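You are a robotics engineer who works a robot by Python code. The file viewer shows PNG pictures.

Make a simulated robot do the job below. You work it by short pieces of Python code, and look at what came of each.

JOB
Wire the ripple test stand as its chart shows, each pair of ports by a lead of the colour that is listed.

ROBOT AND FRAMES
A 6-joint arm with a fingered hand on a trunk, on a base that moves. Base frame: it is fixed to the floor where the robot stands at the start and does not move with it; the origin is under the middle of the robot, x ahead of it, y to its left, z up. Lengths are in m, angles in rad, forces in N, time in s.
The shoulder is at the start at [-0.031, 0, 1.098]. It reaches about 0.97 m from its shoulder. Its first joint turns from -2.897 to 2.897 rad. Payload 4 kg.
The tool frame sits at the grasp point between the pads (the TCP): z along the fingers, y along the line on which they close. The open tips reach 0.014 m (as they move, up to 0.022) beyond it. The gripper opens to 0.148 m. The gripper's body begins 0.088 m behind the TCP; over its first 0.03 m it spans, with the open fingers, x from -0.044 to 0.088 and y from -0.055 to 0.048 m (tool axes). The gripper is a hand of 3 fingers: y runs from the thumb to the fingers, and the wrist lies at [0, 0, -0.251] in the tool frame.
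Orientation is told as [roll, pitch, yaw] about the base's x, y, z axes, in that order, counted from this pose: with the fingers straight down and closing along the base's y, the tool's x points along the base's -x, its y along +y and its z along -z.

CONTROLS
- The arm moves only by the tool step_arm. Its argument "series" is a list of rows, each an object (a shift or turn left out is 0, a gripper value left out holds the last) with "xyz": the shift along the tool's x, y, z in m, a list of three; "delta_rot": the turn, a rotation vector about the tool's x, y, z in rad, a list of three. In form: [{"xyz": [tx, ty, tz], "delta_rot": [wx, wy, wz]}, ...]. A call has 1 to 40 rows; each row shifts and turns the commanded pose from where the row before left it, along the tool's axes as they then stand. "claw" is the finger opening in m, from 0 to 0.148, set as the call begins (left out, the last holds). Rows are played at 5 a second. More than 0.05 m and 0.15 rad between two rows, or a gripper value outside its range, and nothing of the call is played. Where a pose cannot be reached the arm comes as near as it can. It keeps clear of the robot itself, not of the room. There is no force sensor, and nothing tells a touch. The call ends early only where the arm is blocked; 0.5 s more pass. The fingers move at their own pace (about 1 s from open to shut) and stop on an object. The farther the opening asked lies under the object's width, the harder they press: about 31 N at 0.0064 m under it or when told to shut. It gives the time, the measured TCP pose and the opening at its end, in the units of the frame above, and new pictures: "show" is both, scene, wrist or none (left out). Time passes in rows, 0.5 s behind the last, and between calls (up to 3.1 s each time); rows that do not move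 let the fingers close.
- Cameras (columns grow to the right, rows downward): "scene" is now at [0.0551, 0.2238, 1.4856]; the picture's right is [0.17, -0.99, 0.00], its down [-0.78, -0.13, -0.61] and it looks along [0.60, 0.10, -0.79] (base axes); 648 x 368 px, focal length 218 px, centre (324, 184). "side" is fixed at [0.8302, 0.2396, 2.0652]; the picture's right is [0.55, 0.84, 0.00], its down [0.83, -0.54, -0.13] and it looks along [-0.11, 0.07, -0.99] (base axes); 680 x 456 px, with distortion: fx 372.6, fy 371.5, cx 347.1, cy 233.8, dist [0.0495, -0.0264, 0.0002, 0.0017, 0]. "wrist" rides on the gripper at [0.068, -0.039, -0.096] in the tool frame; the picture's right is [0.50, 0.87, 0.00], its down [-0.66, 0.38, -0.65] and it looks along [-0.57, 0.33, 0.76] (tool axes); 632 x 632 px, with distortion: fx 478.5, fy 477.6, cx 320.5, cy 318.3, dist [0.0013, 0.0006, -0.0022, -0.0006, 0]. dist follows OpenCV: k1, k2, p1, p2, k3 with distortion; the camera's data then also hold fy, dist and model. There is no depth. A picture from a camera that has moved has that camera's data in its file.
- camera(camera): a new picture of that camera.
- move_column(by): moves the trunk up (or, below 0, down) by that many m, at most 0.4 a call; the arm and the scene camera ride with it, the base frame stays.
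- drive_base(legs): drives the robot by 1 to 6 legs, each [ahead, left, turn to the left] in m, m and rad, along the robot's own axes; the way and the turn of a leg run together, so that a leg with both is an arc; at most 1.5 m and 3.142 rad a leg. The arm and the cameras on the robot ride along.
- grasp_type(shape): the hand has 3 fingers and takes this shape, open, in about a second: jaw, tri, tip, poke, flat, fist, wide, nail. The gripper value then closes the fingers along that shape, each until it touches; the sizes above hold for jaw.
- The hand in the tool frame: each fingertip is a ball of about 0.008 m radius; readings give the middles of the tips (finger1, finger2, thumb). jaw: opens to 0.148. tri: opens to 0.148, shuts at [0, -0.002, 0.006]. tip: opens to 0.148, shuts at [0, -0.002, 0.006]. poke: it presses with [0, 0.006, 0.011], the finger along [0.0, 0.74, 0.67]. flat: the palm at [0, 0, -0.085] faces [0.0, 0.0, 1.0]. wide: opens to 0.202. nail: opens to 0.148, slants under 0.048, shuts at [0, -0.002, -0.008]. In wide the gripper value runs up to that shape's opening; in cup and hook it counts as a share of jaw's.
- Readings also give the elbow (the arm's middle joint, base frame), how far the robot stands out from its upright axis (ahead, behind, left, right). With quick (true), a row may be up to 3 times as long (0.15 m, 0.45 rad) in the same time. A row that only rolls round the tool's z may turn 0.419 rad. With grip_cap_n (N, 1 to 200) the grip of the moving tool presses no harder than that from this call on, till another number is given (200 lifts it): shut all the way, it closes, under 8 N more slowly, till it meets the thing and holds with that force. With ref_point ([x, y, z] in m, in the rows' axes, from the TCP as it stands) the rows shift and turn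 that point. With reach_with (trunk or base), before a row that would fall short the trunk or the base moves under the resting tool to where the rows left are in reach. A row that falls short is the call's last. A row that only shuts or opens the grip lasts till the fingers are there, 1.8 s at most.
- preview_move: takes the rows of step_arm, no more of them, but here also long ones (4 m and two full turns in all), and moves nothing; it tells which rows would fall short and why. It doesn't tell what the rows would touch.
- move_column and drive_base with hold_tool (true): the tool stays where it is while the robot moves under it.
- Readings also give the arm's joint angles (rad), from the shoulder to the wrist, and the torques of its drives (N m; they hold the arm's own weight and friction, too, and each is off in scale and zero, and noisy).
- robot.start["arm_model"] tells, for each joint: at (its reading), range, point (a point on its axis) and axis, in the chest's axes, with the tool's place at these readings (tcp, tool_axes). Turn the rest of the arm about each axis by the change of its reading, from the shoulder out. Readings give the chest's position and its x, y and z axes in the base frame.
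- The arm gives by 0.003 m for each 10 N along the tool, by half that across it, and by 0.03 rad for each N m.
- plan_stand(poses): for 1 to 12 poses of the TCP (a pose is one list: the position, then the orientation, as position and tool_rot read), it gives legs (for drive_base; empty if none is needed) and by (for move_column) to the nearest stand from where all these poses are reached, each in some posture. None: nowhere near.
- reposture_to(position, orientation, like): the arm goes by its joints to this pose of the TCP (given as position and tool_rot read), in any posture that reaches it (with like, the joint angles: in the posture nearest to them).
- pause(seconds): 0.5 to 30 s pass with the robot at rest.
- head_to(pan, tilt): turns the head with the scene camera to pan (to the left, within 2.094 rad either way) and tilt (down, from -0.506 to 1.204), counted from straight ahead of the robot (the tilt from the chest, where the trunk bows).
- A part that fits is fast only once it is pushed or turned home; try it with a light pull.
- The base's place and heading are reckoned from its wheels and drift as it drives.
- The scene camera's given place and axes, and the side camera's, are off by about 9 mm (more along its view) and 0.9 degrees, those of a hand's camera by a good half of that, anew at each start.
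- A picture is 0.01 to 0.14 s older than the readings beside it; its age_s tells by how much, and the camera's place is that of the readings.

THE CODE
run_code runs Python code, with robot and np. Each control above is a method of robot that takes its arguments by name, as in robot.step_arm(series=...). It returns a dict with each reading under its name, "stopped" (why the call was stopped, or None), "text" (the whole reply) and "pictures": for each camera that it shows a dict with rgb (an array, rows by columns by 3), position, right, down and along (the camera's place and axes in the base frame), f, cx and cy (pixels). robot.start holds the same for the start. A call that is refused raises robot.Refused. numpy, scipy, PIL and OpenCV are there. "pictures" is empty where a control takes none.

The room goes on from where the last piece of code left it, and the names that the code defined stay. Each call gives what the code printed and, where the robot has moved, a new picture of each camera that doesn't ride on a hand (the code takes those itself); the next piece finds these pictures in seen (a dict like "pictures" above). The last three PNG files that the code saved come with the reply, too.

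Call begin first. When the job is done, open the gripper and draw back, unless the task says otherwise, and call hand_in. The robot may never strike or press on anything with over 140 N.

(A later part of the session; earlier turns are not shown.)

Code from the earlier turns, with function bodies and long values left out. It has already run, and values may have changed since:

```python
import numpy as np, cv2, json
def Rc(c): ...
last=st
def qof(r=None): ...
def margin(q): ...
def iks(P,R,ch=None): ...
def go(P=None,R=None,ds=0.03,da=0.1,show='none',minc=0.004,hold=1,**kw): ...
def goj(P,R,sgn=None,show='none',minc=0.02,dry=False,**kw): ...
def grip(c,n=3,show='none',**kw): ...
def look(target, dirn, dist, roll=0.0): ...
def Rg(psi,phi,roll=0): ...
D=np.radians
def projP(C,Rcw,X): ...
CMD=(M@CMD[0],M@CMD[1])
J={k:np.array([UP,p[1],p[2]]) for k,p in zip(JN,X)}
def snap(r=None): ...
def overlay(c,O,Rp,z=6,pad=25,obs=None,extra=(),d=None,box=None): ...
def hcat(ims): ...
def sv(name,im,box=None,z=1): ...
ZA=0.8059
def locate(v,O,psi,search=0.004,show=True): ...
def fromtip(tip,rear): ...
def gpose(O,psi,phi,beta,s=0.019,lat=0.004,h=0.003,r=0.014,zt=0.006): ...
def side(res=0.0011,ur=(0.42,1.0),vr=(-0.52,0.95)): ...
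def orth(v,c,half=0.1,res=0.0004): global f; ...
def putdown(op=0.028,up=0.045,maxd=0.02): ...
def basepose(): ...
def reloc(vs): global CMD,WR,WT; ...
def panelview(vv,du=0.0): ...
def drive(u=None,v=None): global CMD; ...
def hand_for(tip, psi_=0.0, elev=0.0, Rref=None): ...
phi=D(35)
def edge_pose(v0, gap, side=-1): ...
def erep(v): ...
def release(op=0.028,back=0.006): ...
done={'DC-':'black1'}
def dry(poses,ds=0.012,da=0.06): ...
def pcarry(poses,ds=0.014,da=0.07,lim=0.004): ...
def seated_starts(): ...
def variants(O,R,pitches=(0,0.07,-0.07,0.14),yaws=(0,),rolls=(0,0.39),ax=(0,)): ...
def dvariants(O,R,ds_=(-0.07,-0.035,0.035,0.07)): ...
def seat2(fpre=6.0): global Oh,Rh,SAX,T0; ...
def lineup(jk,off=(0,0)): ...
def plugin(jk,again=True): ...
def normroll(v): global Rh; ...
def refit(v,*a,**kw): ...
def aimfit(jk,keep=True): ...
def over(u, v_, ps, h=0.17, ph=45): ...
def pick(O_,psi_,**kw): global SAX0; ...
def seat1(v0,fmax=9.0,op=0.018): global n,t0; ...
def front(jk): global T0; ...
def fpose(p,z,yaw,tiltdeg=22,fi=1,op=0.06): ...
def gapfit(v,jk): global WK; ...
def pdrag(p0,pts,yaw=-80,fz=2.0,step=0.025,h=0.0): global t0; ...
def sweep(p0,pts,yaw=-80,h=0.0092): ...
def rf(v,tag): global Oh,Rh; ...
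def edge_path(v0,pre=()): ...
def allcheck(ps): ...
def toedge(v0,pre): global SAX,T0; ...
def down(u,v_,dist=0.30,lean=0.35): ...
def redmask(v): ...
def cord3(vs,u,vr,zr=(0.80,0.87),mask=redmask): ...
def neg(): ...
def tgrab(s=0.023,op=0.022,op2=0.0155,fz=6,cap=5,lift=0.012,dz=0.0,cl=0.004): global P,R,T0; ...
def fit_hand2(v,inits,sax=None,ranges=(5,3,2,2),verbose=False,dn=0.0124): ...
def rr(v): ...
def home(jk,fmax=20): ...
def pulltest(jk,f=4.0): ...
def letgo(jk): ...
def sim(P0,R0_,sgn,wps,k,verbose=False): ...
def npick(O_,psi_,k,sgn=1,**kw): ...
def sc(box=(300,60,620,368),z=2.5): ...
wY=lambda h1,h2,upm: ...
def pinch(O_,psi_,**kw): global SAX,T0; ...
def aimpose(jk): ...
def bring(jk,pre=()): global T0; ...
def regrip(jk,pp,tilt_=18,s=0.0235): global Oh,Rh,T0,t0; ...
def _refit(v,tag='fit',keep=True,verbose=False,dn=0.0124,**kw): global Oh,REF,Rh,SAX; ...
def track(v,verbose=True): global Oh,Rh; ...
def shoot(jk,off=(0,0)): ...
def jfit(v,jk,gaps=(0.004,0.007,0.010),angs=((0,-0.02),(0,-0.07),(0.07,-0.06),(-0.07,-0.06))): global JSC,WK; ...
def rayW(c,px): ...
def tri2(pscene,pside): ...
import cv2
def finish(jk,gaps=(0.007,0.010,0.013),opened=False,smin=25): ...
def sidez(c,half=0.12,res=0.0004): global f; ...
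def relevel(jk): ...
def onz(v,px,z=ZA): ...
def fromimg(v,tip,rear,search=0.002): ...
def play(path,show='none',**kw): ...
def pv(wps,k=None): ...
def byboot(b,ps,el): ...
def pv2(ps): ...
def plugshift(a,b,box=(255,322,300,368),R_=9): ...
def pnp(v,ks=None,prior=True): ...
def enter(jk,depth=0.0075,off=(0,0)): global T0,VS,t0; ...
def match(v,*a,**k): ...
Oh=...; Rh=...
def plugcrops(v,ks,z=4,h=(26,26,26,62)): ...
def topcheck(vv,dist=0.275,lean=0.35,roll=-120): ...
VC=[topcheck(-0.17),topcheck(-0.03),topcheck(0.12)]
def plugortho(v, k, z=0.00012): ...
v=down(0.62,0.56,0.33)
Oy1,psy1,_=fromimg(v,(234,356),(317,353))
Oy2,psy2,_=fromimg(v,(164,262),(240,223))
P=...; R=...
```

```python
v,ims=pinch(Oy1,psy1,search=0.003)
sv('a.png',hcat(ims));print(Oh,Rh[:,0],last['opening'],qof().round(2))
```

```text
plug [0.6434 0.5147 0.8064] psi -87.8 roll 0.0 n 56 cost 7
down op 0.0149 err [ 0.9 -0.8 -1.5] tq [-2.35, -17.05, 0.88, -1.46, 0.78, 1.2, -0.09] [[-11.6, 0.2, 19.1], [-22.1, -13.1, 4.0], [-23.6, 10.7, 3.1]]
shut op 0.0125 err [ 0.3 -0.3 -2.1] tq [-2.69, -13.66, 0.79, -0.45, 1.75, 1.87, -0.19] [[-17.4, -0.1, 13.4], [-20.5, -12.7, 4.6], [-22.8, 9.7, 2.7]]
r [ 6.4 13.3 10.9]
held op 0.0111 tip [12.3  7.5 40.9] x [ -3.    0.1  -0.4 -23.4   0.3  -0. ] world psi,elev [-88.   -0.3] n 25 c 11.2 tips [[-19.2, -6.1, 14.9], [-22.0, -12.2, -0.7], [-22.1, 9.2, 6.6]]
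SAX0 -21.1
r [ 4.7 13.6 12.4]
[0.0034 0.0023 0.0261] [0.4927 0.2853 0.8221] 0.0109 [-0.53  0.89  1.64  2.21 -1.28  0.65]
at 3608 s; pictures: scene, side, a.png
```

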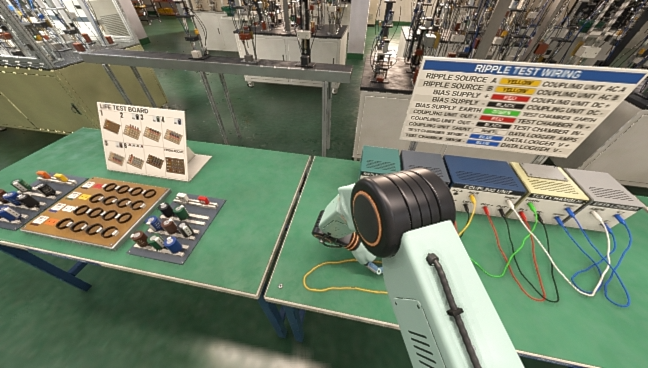

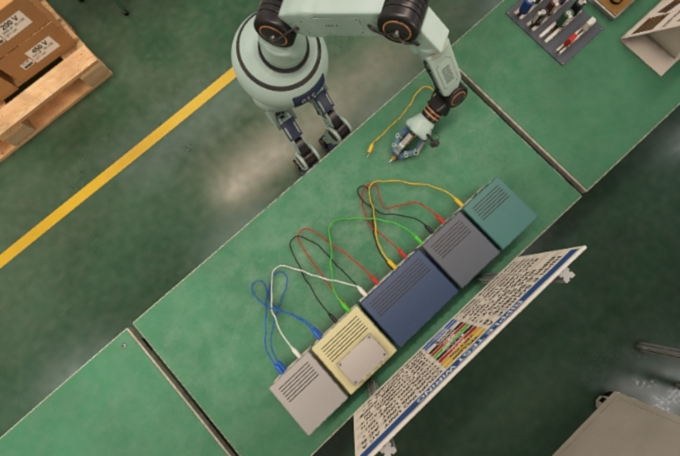

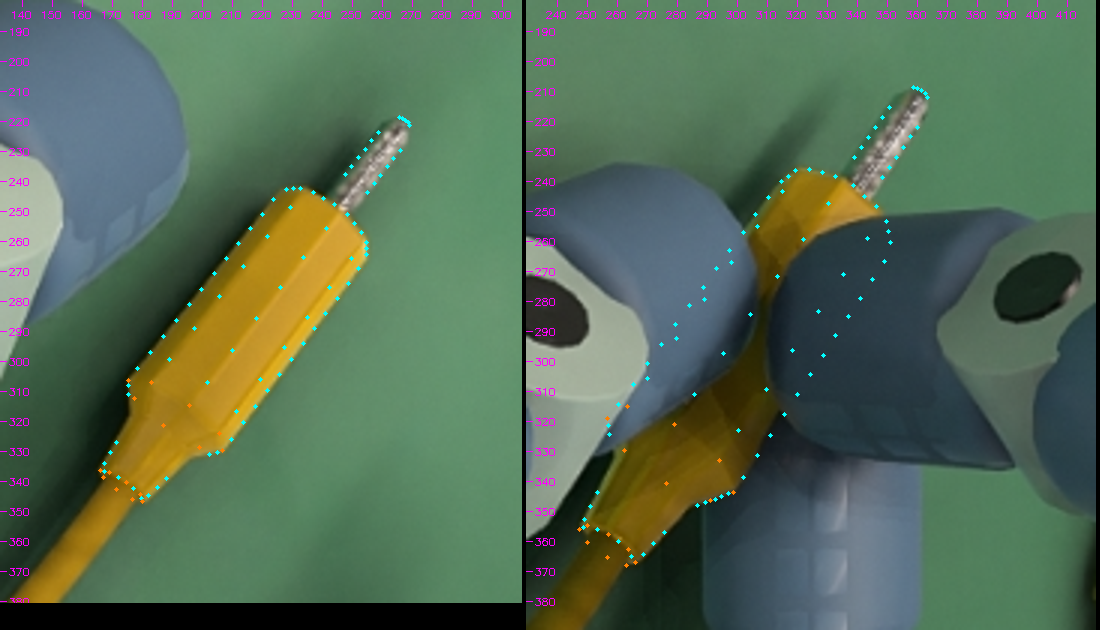

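```python
v,i=bring('A',[([0.665,0.50,0.83],-82),([0.73,0.525,0.835],-62),([0.79,0.575,0.838],-35),([0.83,0.615,0.842],-10)])
i2=relevel('A');sv('a.png',hcat([i,i2]));sv('b.png',side())
```

```text
{'ok': True, 'margin': 0.59, 'dq': 0.106, 'q': array([-0.34,  0.72,  1.93,  0.49, -0.67,  0.8 ]), 'sing': 0.67, 'table': 0.017, 'box': 0.0809, 'chart': 0.2709}
[0.659 0.541 0.841] r [ 4.7 13.6 12.4] 0.0108
[0.711 0.562 0.846] r [ 4.7 13.6 12.4] 0.0108
[0.756 0.599 0.849] r [ 4.7 12.6 12.4] 0.0108
[0.789 0.623 0.853] r [ 4.7 12.6 12.4] 0.0108
[0.82  0.622 0.856] r [ 4.7 11.4 12.4] 0.0108
fit score 26.4 alt [] tip [13.9  6.4 41.5] tilt 36.7 world [3.6 1.7] tips [[-19.8, 5.7, 13.9], [-23.6, -7.1, 9.9], [-23.7, 12.2, 0.2]]
fit score 26.8 alt [] tip [14.1  6.5 41.3] tilt 37.1 world [0.3 0.5] tips [[-19.7, 5.5, 14.0], [-23.6, -7.2, 9.9], [-23.7, 12.2, 0.4]]
at 3616 s; pictures: scene, side, a.png, b.png
```

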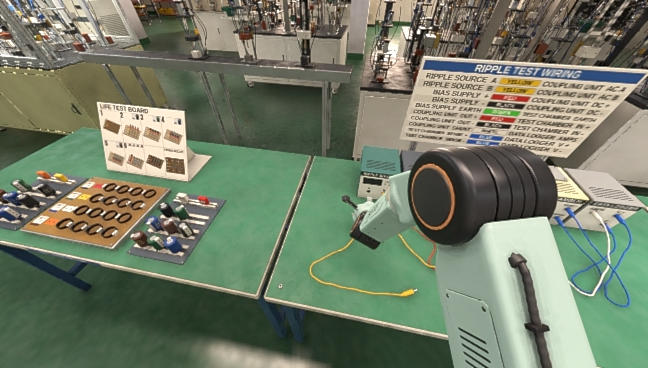

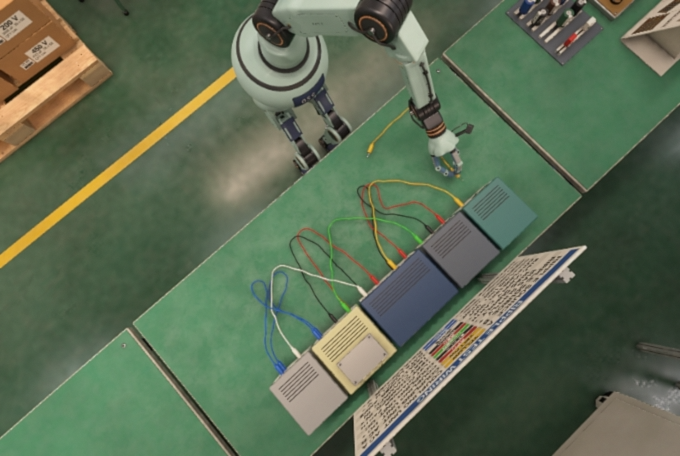

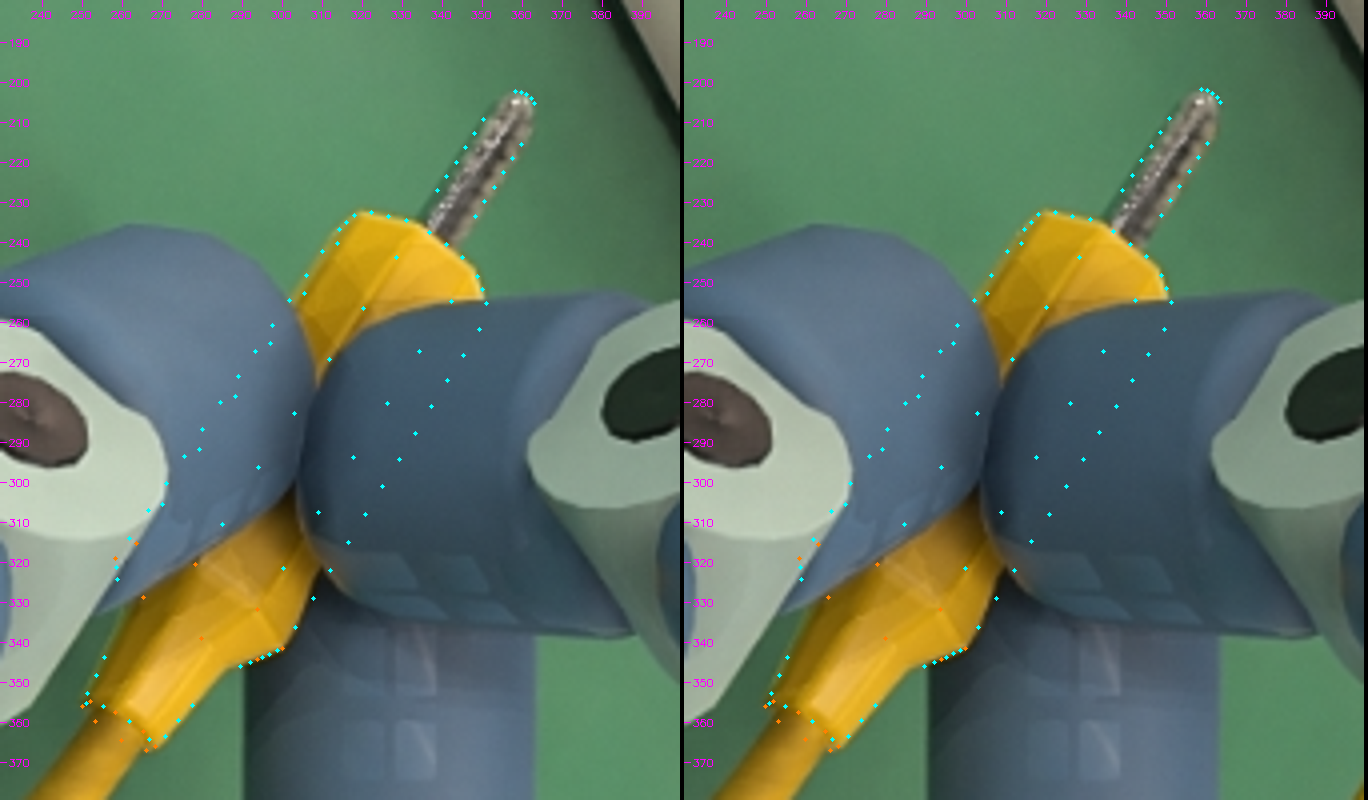

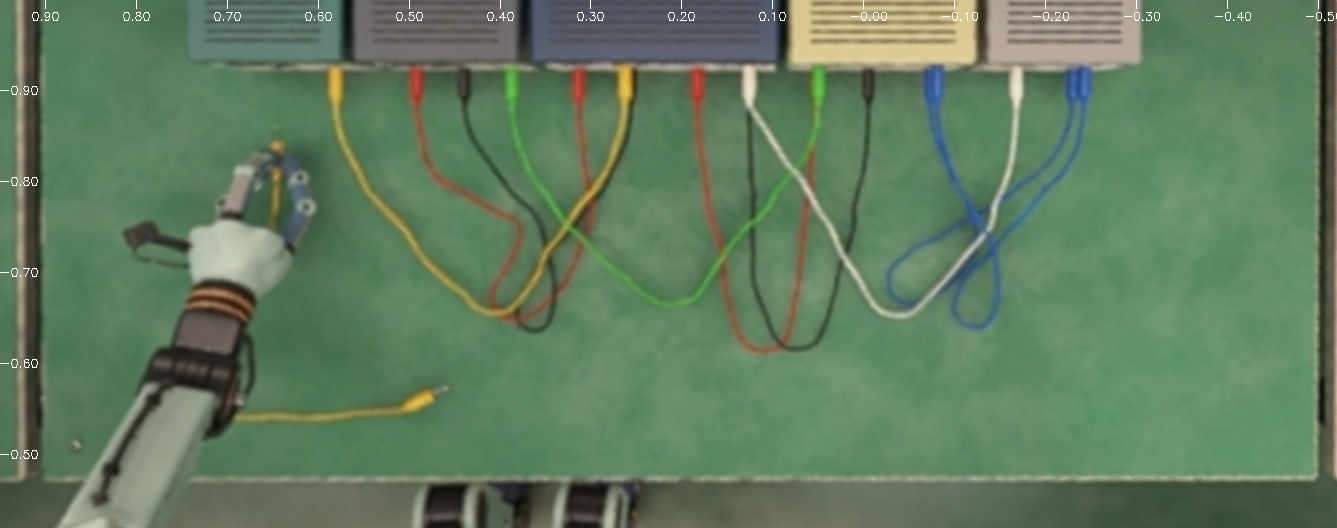

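```python
tp=np.array([0.84,0.645]);hd=-10
ps=[hand_for([*tp,0.825],D(hd),0),hand_for([*tp,ZA+0.007],D(hd),0)];c=allcheck(ps);print(c);assert c['ok'] and c['margin']>0.03
for p_ in ps: v=snap(go(*p_,ds=0.01,da=0.07,show='wrist',minc=-0.004));print(rr(v))
v=putdown(maxd=0.014)
O_,ps_=fromtip(tp,tp-0.06*np.array([np.cos(D(hd)),np.sin(D(hd))]))
v=snap(grip(0.07,n=3,grip_cap_n=200,show='wrist'));Oy1,psy1,Rp=locate(v,O_,ps_,search=0.004);sv('a.png',hcat([v['rgb'],overlay(v,Oy1,Rp,z=3,pad=40)]))
```

```text
{'ok': True, 'margin': 0.668, 'dq': 0.105, 'q': array([-0.49,  0.81,  1.83,  0.99, -0.74,  0.61]), 'sing': 0.66, 'table': 0.0083, 'box': 0.0865, 'chart': 0.2765}
[ 4.7 11.4 12.4]
[ 4.7 11.4 12.4]
plug [0.823  0.6448 0.8063] psi -17.3 roll -1.0 n 53 cost 10
at 3624 s; pictures: scene, side, a.png
```

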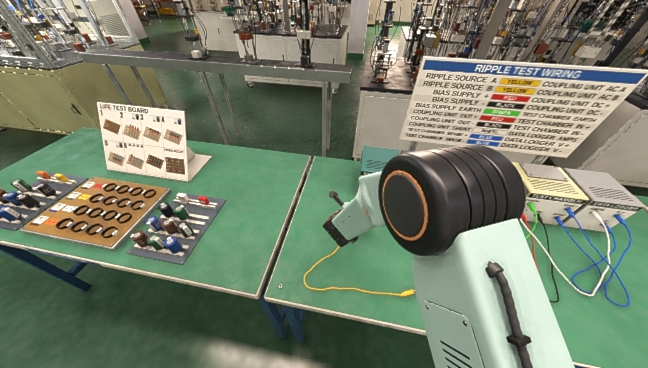

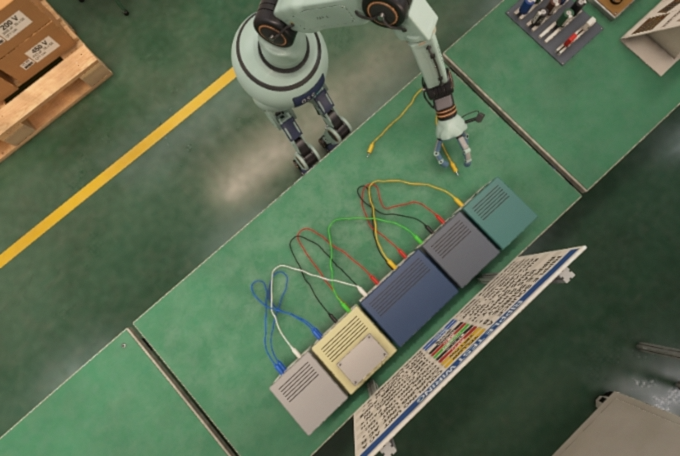

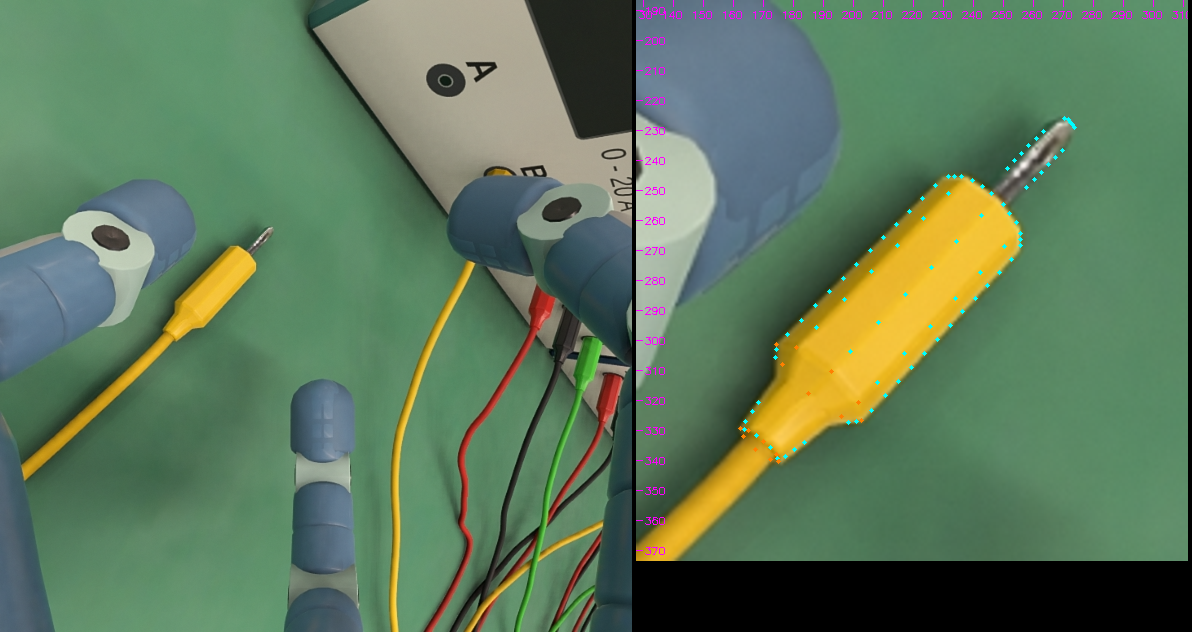

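```python
v,ims=pinch(Oy1,psy1,search=0.002)
sv('a.png',hcat(ims));print(Oh,Rh[:,0],last['opening'],qof().round(2))
```

```text
plug [0.8237 0.6447 0.8062] psi -17.4 roll -1.0 n 55 cost 9
down op 0.0145 err [-0.1  0.4 -0.3] tq [-1.71, -14.8, 0.64, -1.3, 0.39, 1.14, -0.18] [[-11.0, 1.0, 20.7], [-23.7, -12.8, 1.9], [-23.5, 13.5, 3.2]]
shut op 0.0125 err [ 0.1  1.9 -1.9] tq [-0.02, -16.6, 0.86, -1.75, 0.46, 0.39, -0.23] [[-17.9, 0.7, 13.5], [-22.3, -11.8, 2.1], [-24.5, 12.4, 3.4]]
r [ 6.5 14.7 12. ]
held op 0.0122 tip [11.6  7.9 40.7] x [-3.  -0.6  0.8 -5.7  0.3 -1.7] world psi,elev [-18.9  -0.3] n 27 c 9.7 tips [[-15.5, -1.9, 15.9], [-21.8, -12.5, 1.5], [-22.2, 12.0, 2.7]]
SAX0 -19.8
r [ 8.1 13.8 14.4]
[0.003  0.0023 0.0259] [0.4782 0.3101 0.8217] 0.0123 [-0.51  0.83  1.8   1.07 -0.8   0.6 ]
at 3639 s; pictures: scene, side, a.png
```

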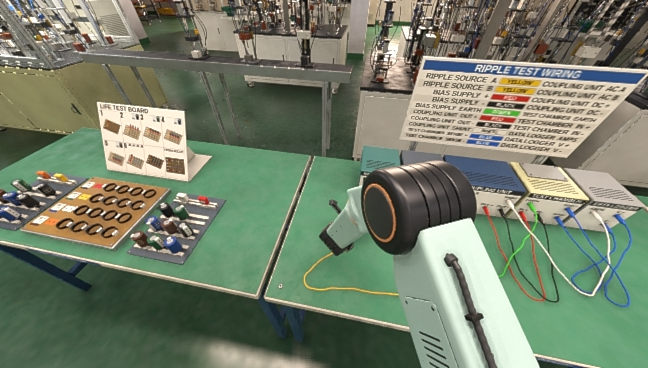

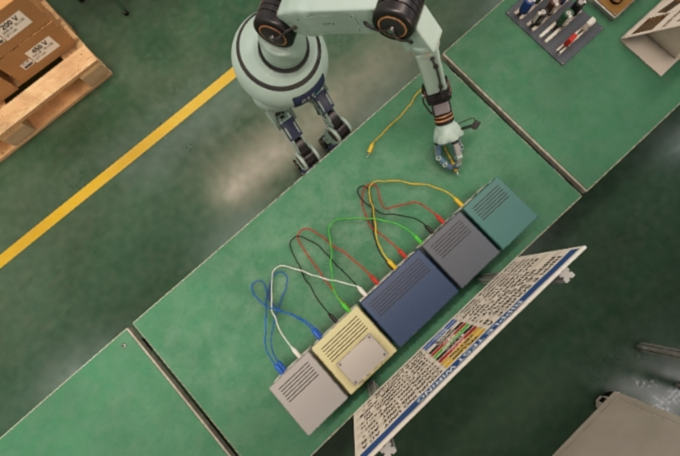

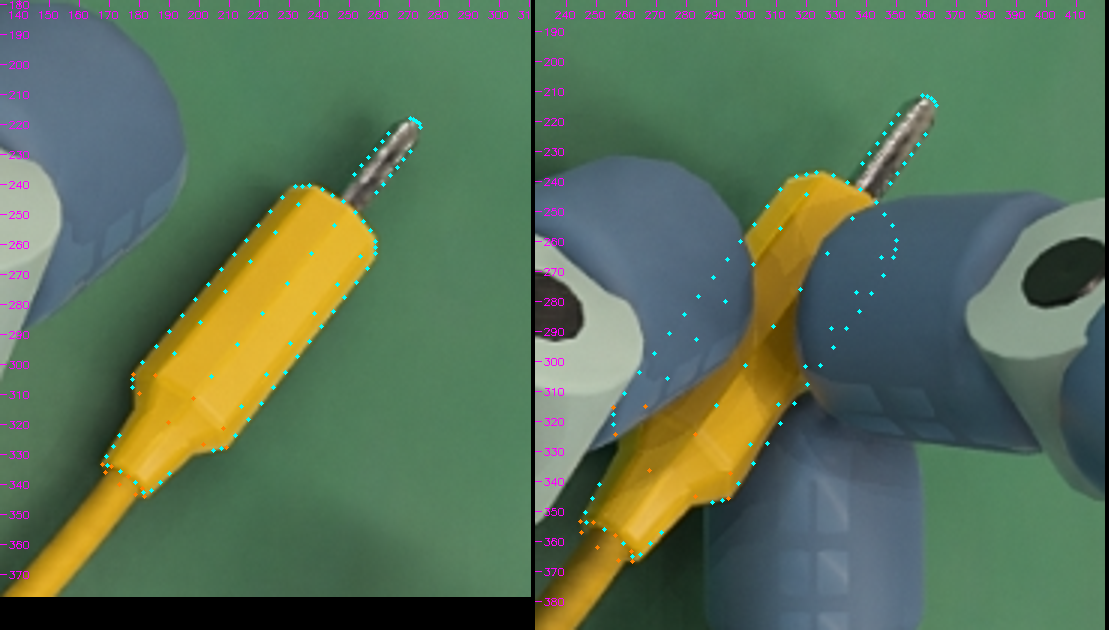

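```python
v,i=bring('A',[([0.848,0.632,0.838],-8)])
i2=relevel('A');sv('a.png',hcat([i,i2]));sv('b.png',snap()['rgb'])
```

```text
{'ok': True, 'margin': 0.628, 'dq': 0.103, 'q': array([-0.32,  0.72,  1.94,  0.43, -0.66,  0.82]), 'sing': 0.66, 'table': 0.0161, 'box': 0.0806, 'chart': 0.2706}
[0.807 0.638 0.85 ] r [ 8.1 13.8 14.4] 0.0123
[0.82  0.622 0.857] r [ 8.1 13.8 14. ] 0.0125
fit score 25.7 alt [] tip [12.1  8.4 40.3] tilt 36.1 world [0.2 1.5] tips [[-15.2, 0.9, 16.1], [-21.8, -11.6, 3.6], [-23.0, 12.6, 2.4]]
fit score 25.5 alt [] tip [12.2  8.4 40.1] tilt 36.2 world [0.1 0. ] tips [[-15.1, 1.4, 15.8], [-21.8, -11.6, 3.8], [-22.9, 12.6, 1.7]]
at 3641 s; pictures: scene, side, a.png, b.png
```

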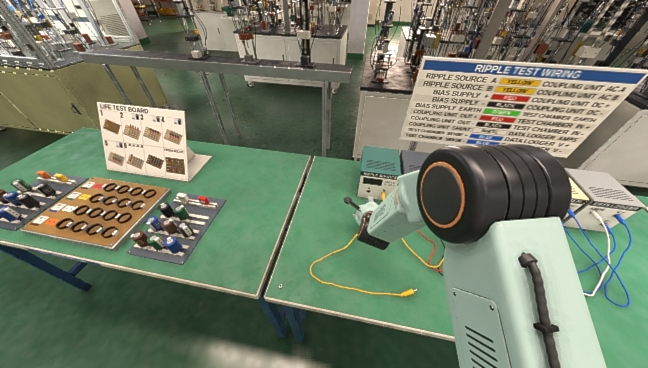

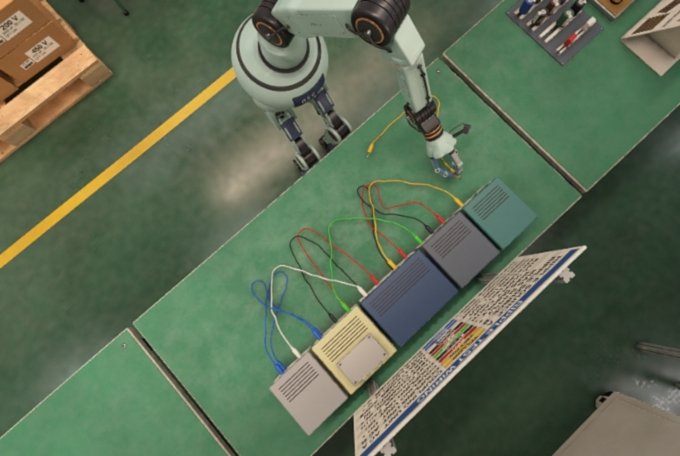

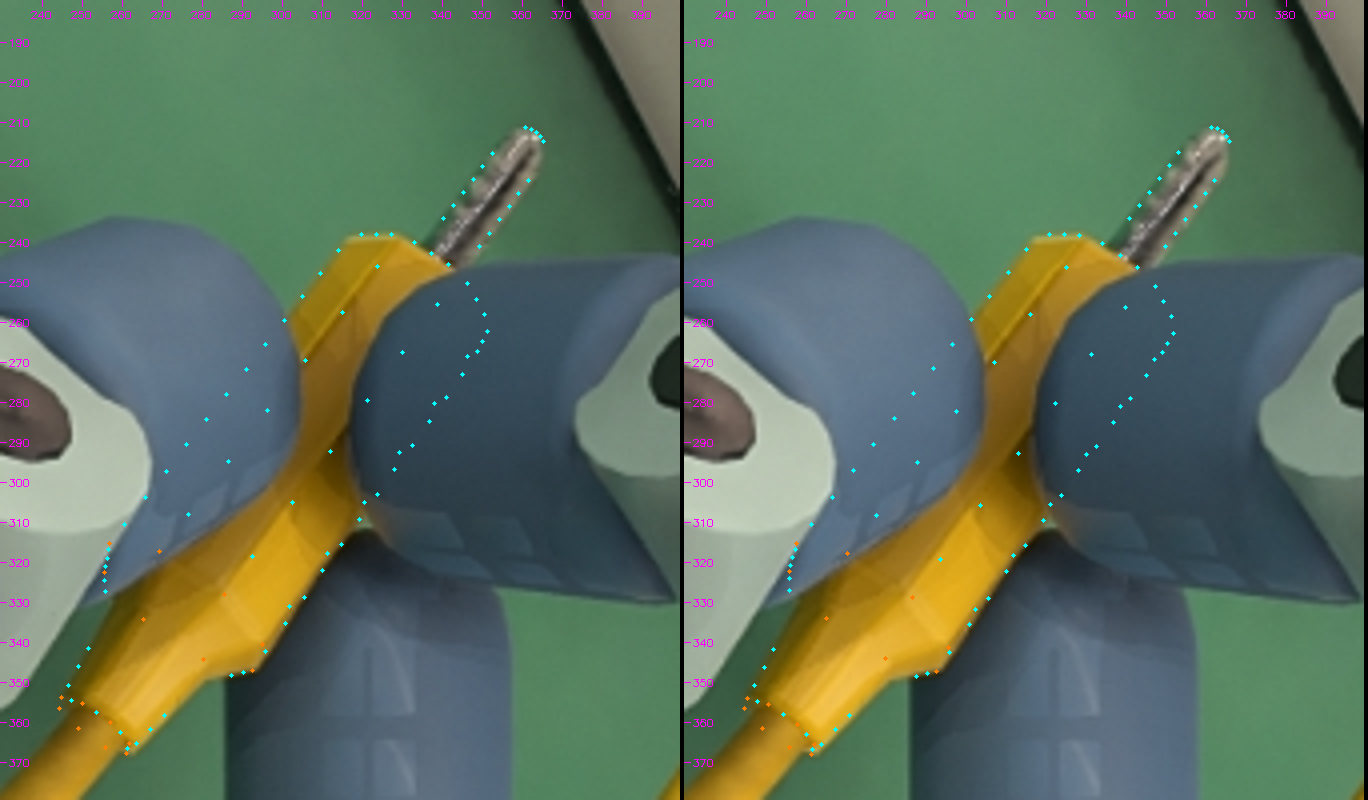

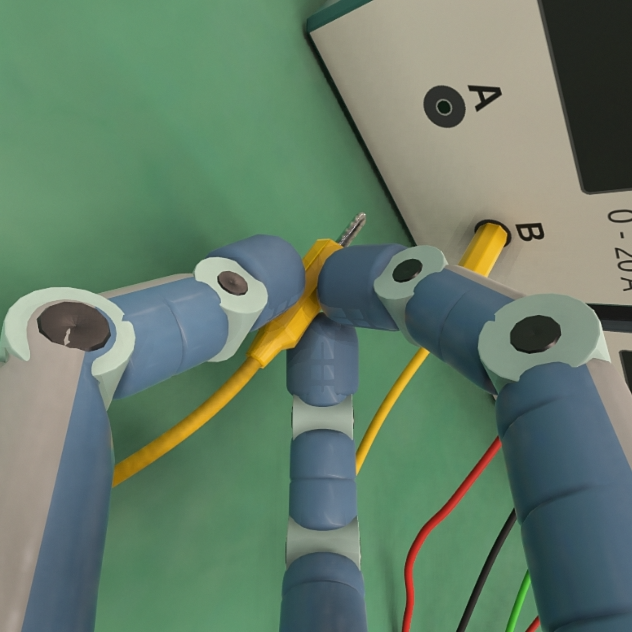

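```python
ok=shoot('A',off=(0,0.1))
```

```text
track [ 0.1  0.1 -0.1]
[[-7.9, -0.1, -0.1, 0.9, 0.0, -0.0], [-6.6, 0.0, -0.4, 0.0, 0.0, -0.0], [-5.1, 0.8, -0.1, -0.2, 0.0, -0.0], [-4.3, 0.1, 0.6, -0.4, 0.0, -0.0], [-3.0, 1.0, 0.4, 1.1, 0.0, -0.0], [-2.2, -0.4, -0.0, -0.3, 0.0, -0.0], [-2.3, -0.4, -0.1, -0.9, 0.0, -0.0], [-0.1, -0.2, -0.4, -0.1, 0.0, -0.0], [-0.1, -0.2, -0.4, -0.7, 0.0, 0.2], [1.9, 0.3, -0.0, 0.2, 0.0, 0.2], [1.9, 0.3, 1.0, -0.6, 0.0, 0.0], [2.7, 0.5, 1.2, 0.0, 0.0, 0.2], [4.8, -0.5, 0.8, 0.2, 0.0, 0.2], [4.7, -0.3, 0.9, 0.2, 0.0, 0.2], [5.5, 0.2, 0.5, 2.7, 0.0, 0.7], [6.6, 0.4, -0.5, 1.2, 0.0, 1.1], [7.4, 0.4, 0.1, 5.1, 0.0, 1.0]]
entered True
at 3651 s; pictures: scene, side, b.png, c.png
```

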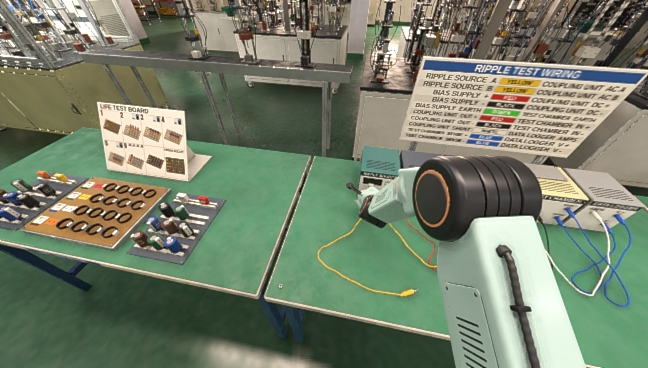

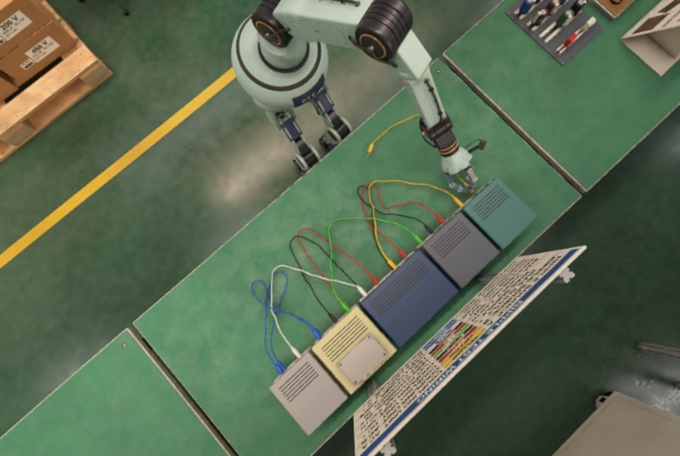

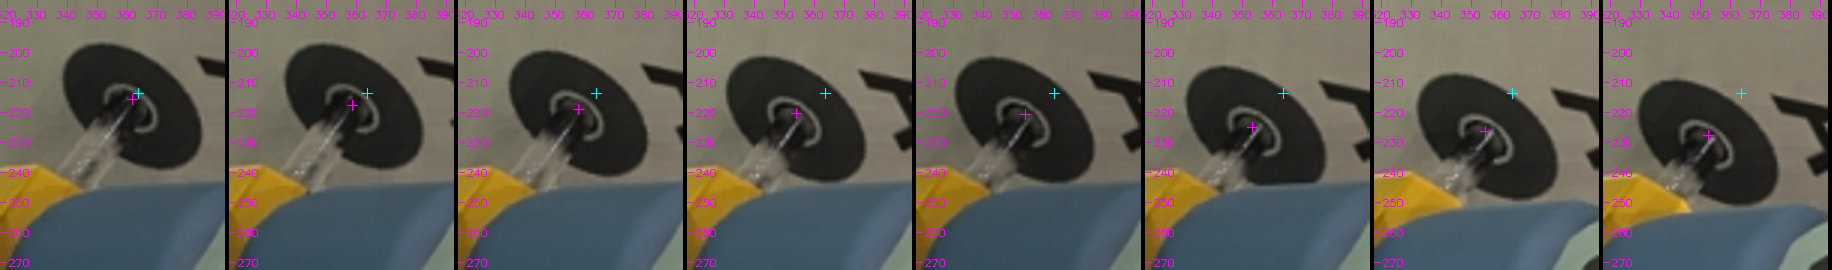

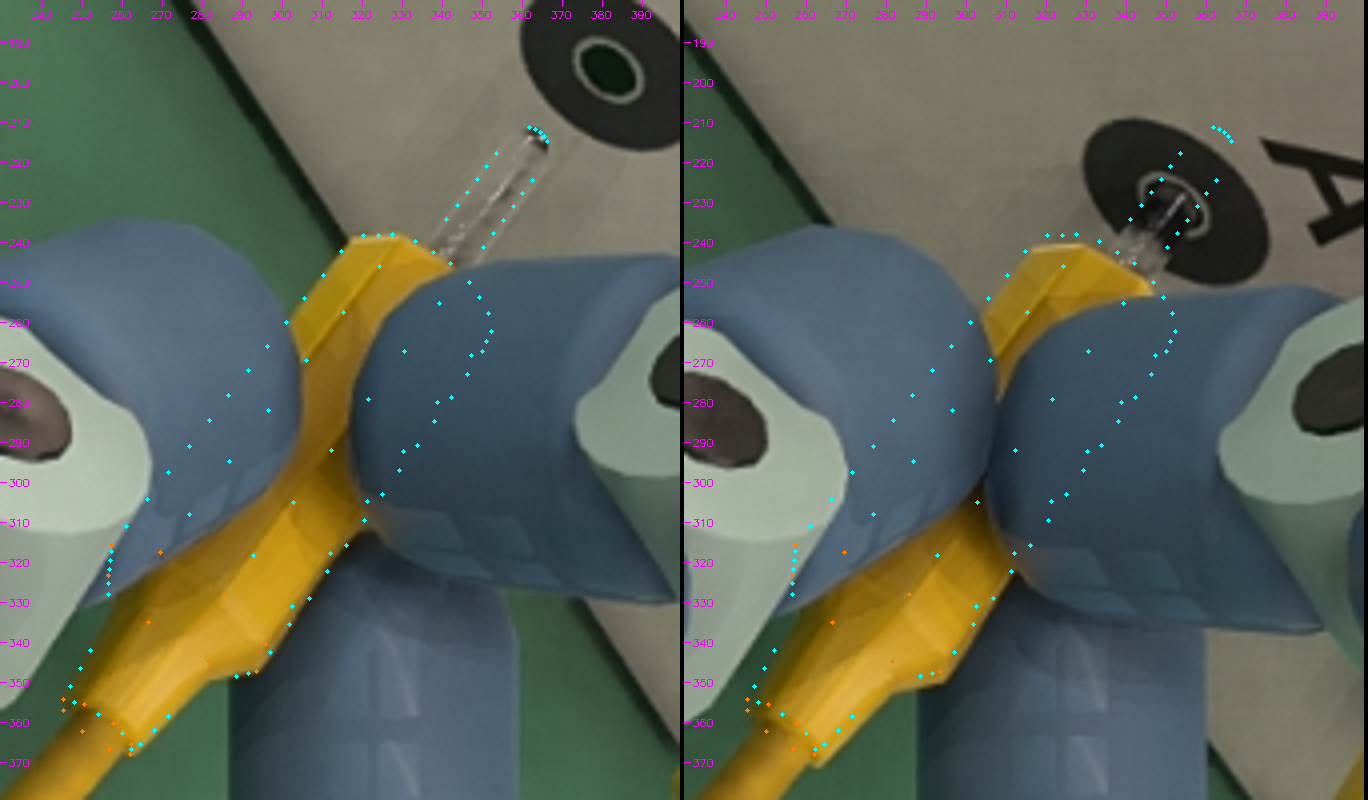

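```python
x=finish('A')
```

```text
A gap mm 10.8 lat [-0.1 -0. ] yaw,pitch [ 0.7 -2.6] score 34.2
regrip err [-0.3 -0.2 -0.8] r [11.1 11.8 11.1] F [ 2.4  0.6 -0.7]
[(7.2, 2.1, 0.6), (8.7, 2.7, 0.3), (11.3, 4.5, 1.6), (12.7, 2.8, 1.0), (13.7, 4.1, 1.5), (14.9, 7.9, 2.4), (15.9, 9.6, 2.3), (18.8, 10.0, 2.4), (20.3, 9.7, 1.4), (21.1, 11.8, -0.1), (21.4, 17.4, 0.9), (21.3, 17.6, 1.7), (22.3, 24.6, 4.0)] lat [ 0.9 -0.4] [-24.6   0.2   4. ] slip 2.4
pull [ 8.4  2.3 -0.8] depth 20.2
re-press [-4.6  1.2  1.3]
A gap mm 0.8 lat [0.4 0.3] yaw,pitch [-0.4  1.2] score 39.5
at 3675 s; pictures: scene, side, a.png
```

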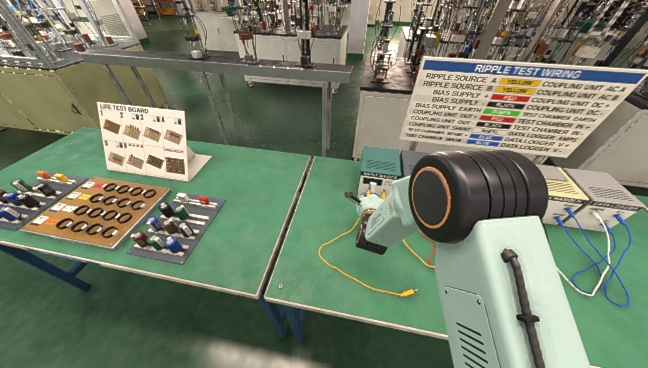

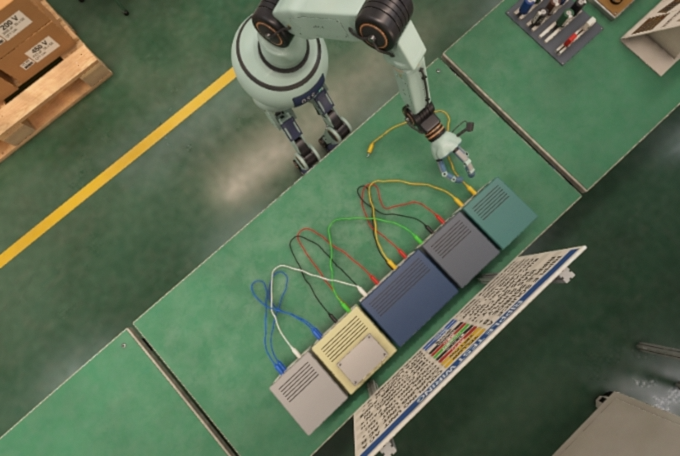

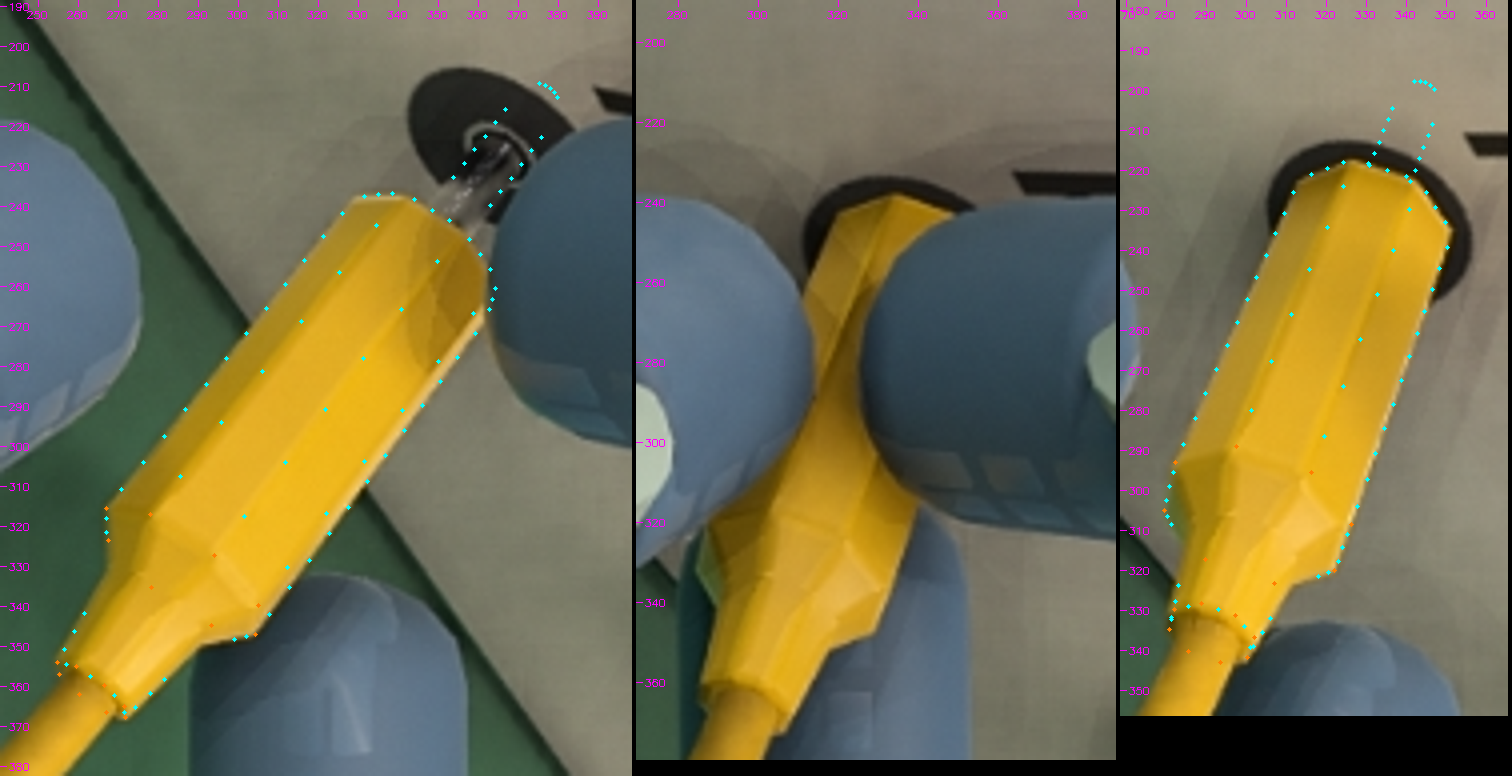

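```python
done['A']='Y2'
go(CMD[0]+[-0.04,0,0.05])
v,ims=pinch(Oy2,psy2,search=0.004)
sv('a.png',hcat(ims));print(Oh,Rh[:,0],last['opening'],qof().round(2))
pre=[([0.60,0.44,0.85],-62),([0.645,0.37,0.88],-58),([0.70,0.30,0.90],-45),([0.765,0.28,0.905],-22),([0.80,0.297,0.90],-5)]
print(allcheck([hand_for(t_,D(h_),0) for t_,h_ in pre]+[hand_for(aimpose('ACA'))]))
```

```text
plug [0.5694 0.4704 0.8061] psi -62.6 roll -0.0 n 56 cost 9
down op 0.0158 err [ 0.3 -1.  -0.1] tq [-1.91, -13.89, 0.72, -0.79, 0.01, 0.8, -0.1] [[-9.0, 0.2, 21.3], [-22.5, -13.3, 2.8], [-23.0, 12.6, 2.4]]
shut op 0.0126 err [ 0.   0.1 -2.1] tq [-1.46, -14.8, 0.63, -0.07, 0.13, 0.58, -0.18] [[-18.7, -0.0, 14.3], [-21.2, -13.0, 3.7], [-24.5, 10.2, 2.4]]
r [ 6.4 13.6 12.1]
held op 0.0118 tip [12.5  6.1 41.2] x [-2.7  0.3 -0.1 -5.4  1.   0.9] world psi,elev [-61.7  -1.1] n 30 c 14.0 tips [[-15.6, -2.7, 16.7], [-22.0, -12.0, 1.9], [-22.7, 11.6, 3.6]]
SAX0 -20.1
r [ 9.2 12.8 14.1]
[0.0037 0.0013 0.0263] [0.4915 0.2664 0.8291] 0.0118 [-0.6   0.72  2.27  1.68 -1.05  1.04]
{'ok': True, 'margin': 0.218, 'dq': 0.121, 'q': array([ 0.38,  0.58,  2.1 , -0.53, -0.71,  1.3 ]), 'sing': 0.7, 'table': 0.02, 'box': 0.1261, 'chart': 0.3161}
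at 3695 s; pictures: scene, side, a.png
```

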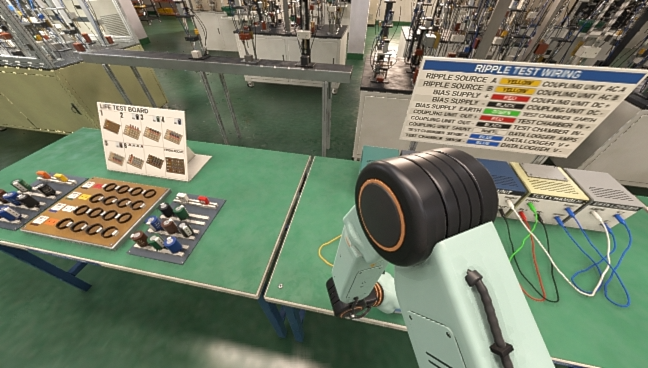

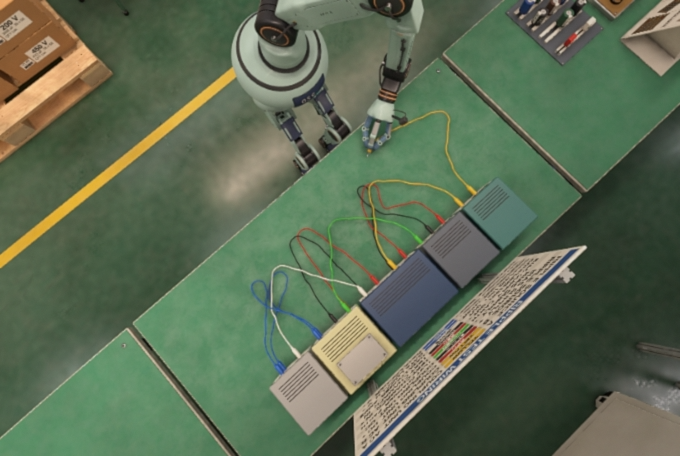

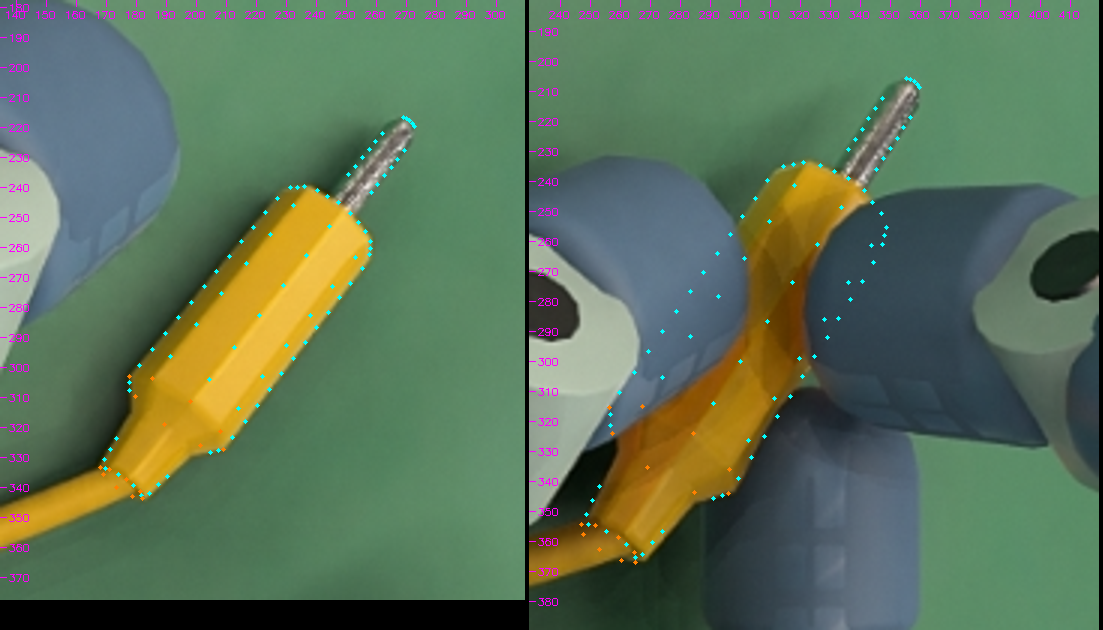

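```python
v,i=bring('ACA',pre)
i2=relevel('ACA');sv('a.png',hcat([i,i2]));sv('b.png',side())
```

```text
{'ok': True, 'margin': 0.218, 'dq': 0.121, 'q': array([ 0.38,  0.58,  2.1 , -0.53, -0.71,  1.3 ]), 'sing': 0.7, 'table': 0.02, 'box': 0.1261, 'chart': 0.3161}
[0.58  0.477 0.862] r [ 9.2 12.8 14.1] 0.0118
[0.622 0.405 0.892] r [ 9.2 12.8 14.1] 0.0118
[0.67  0.329 0.912] r [ 9.2 12.8 14.1] 0.0118
[0.726 0.295 0.917] r [ 9.2 13.4 13.6] 0.0119
[0.758 0.3   0.912] r [ 9.2 13.4 13.6] 0.0119
[0.775 0.307 0.898] r [ 9.2 13.4 13.6] 0.0119
fit score 26.0 alt [] tip [12.5  5.  41.7] tilt 33.6 world [ 1.9 -0.5] tips [[-15.9, -2.4, 17.2], [-23.9, -11.7, 2.2], [-22.6, 11.7, 4.6]]
fit score 26.2 alt [] tip [12.5  4.9 41.7] tilt 33.5 world [-0.1 -0.3] tips [[-15.9, -2.4, 17.2], [-23.9, -11.7, 2.2], [-22.6, 11.7, 4.6]]
at 3704 s; pictures: scene, side, a.png, b.png
```

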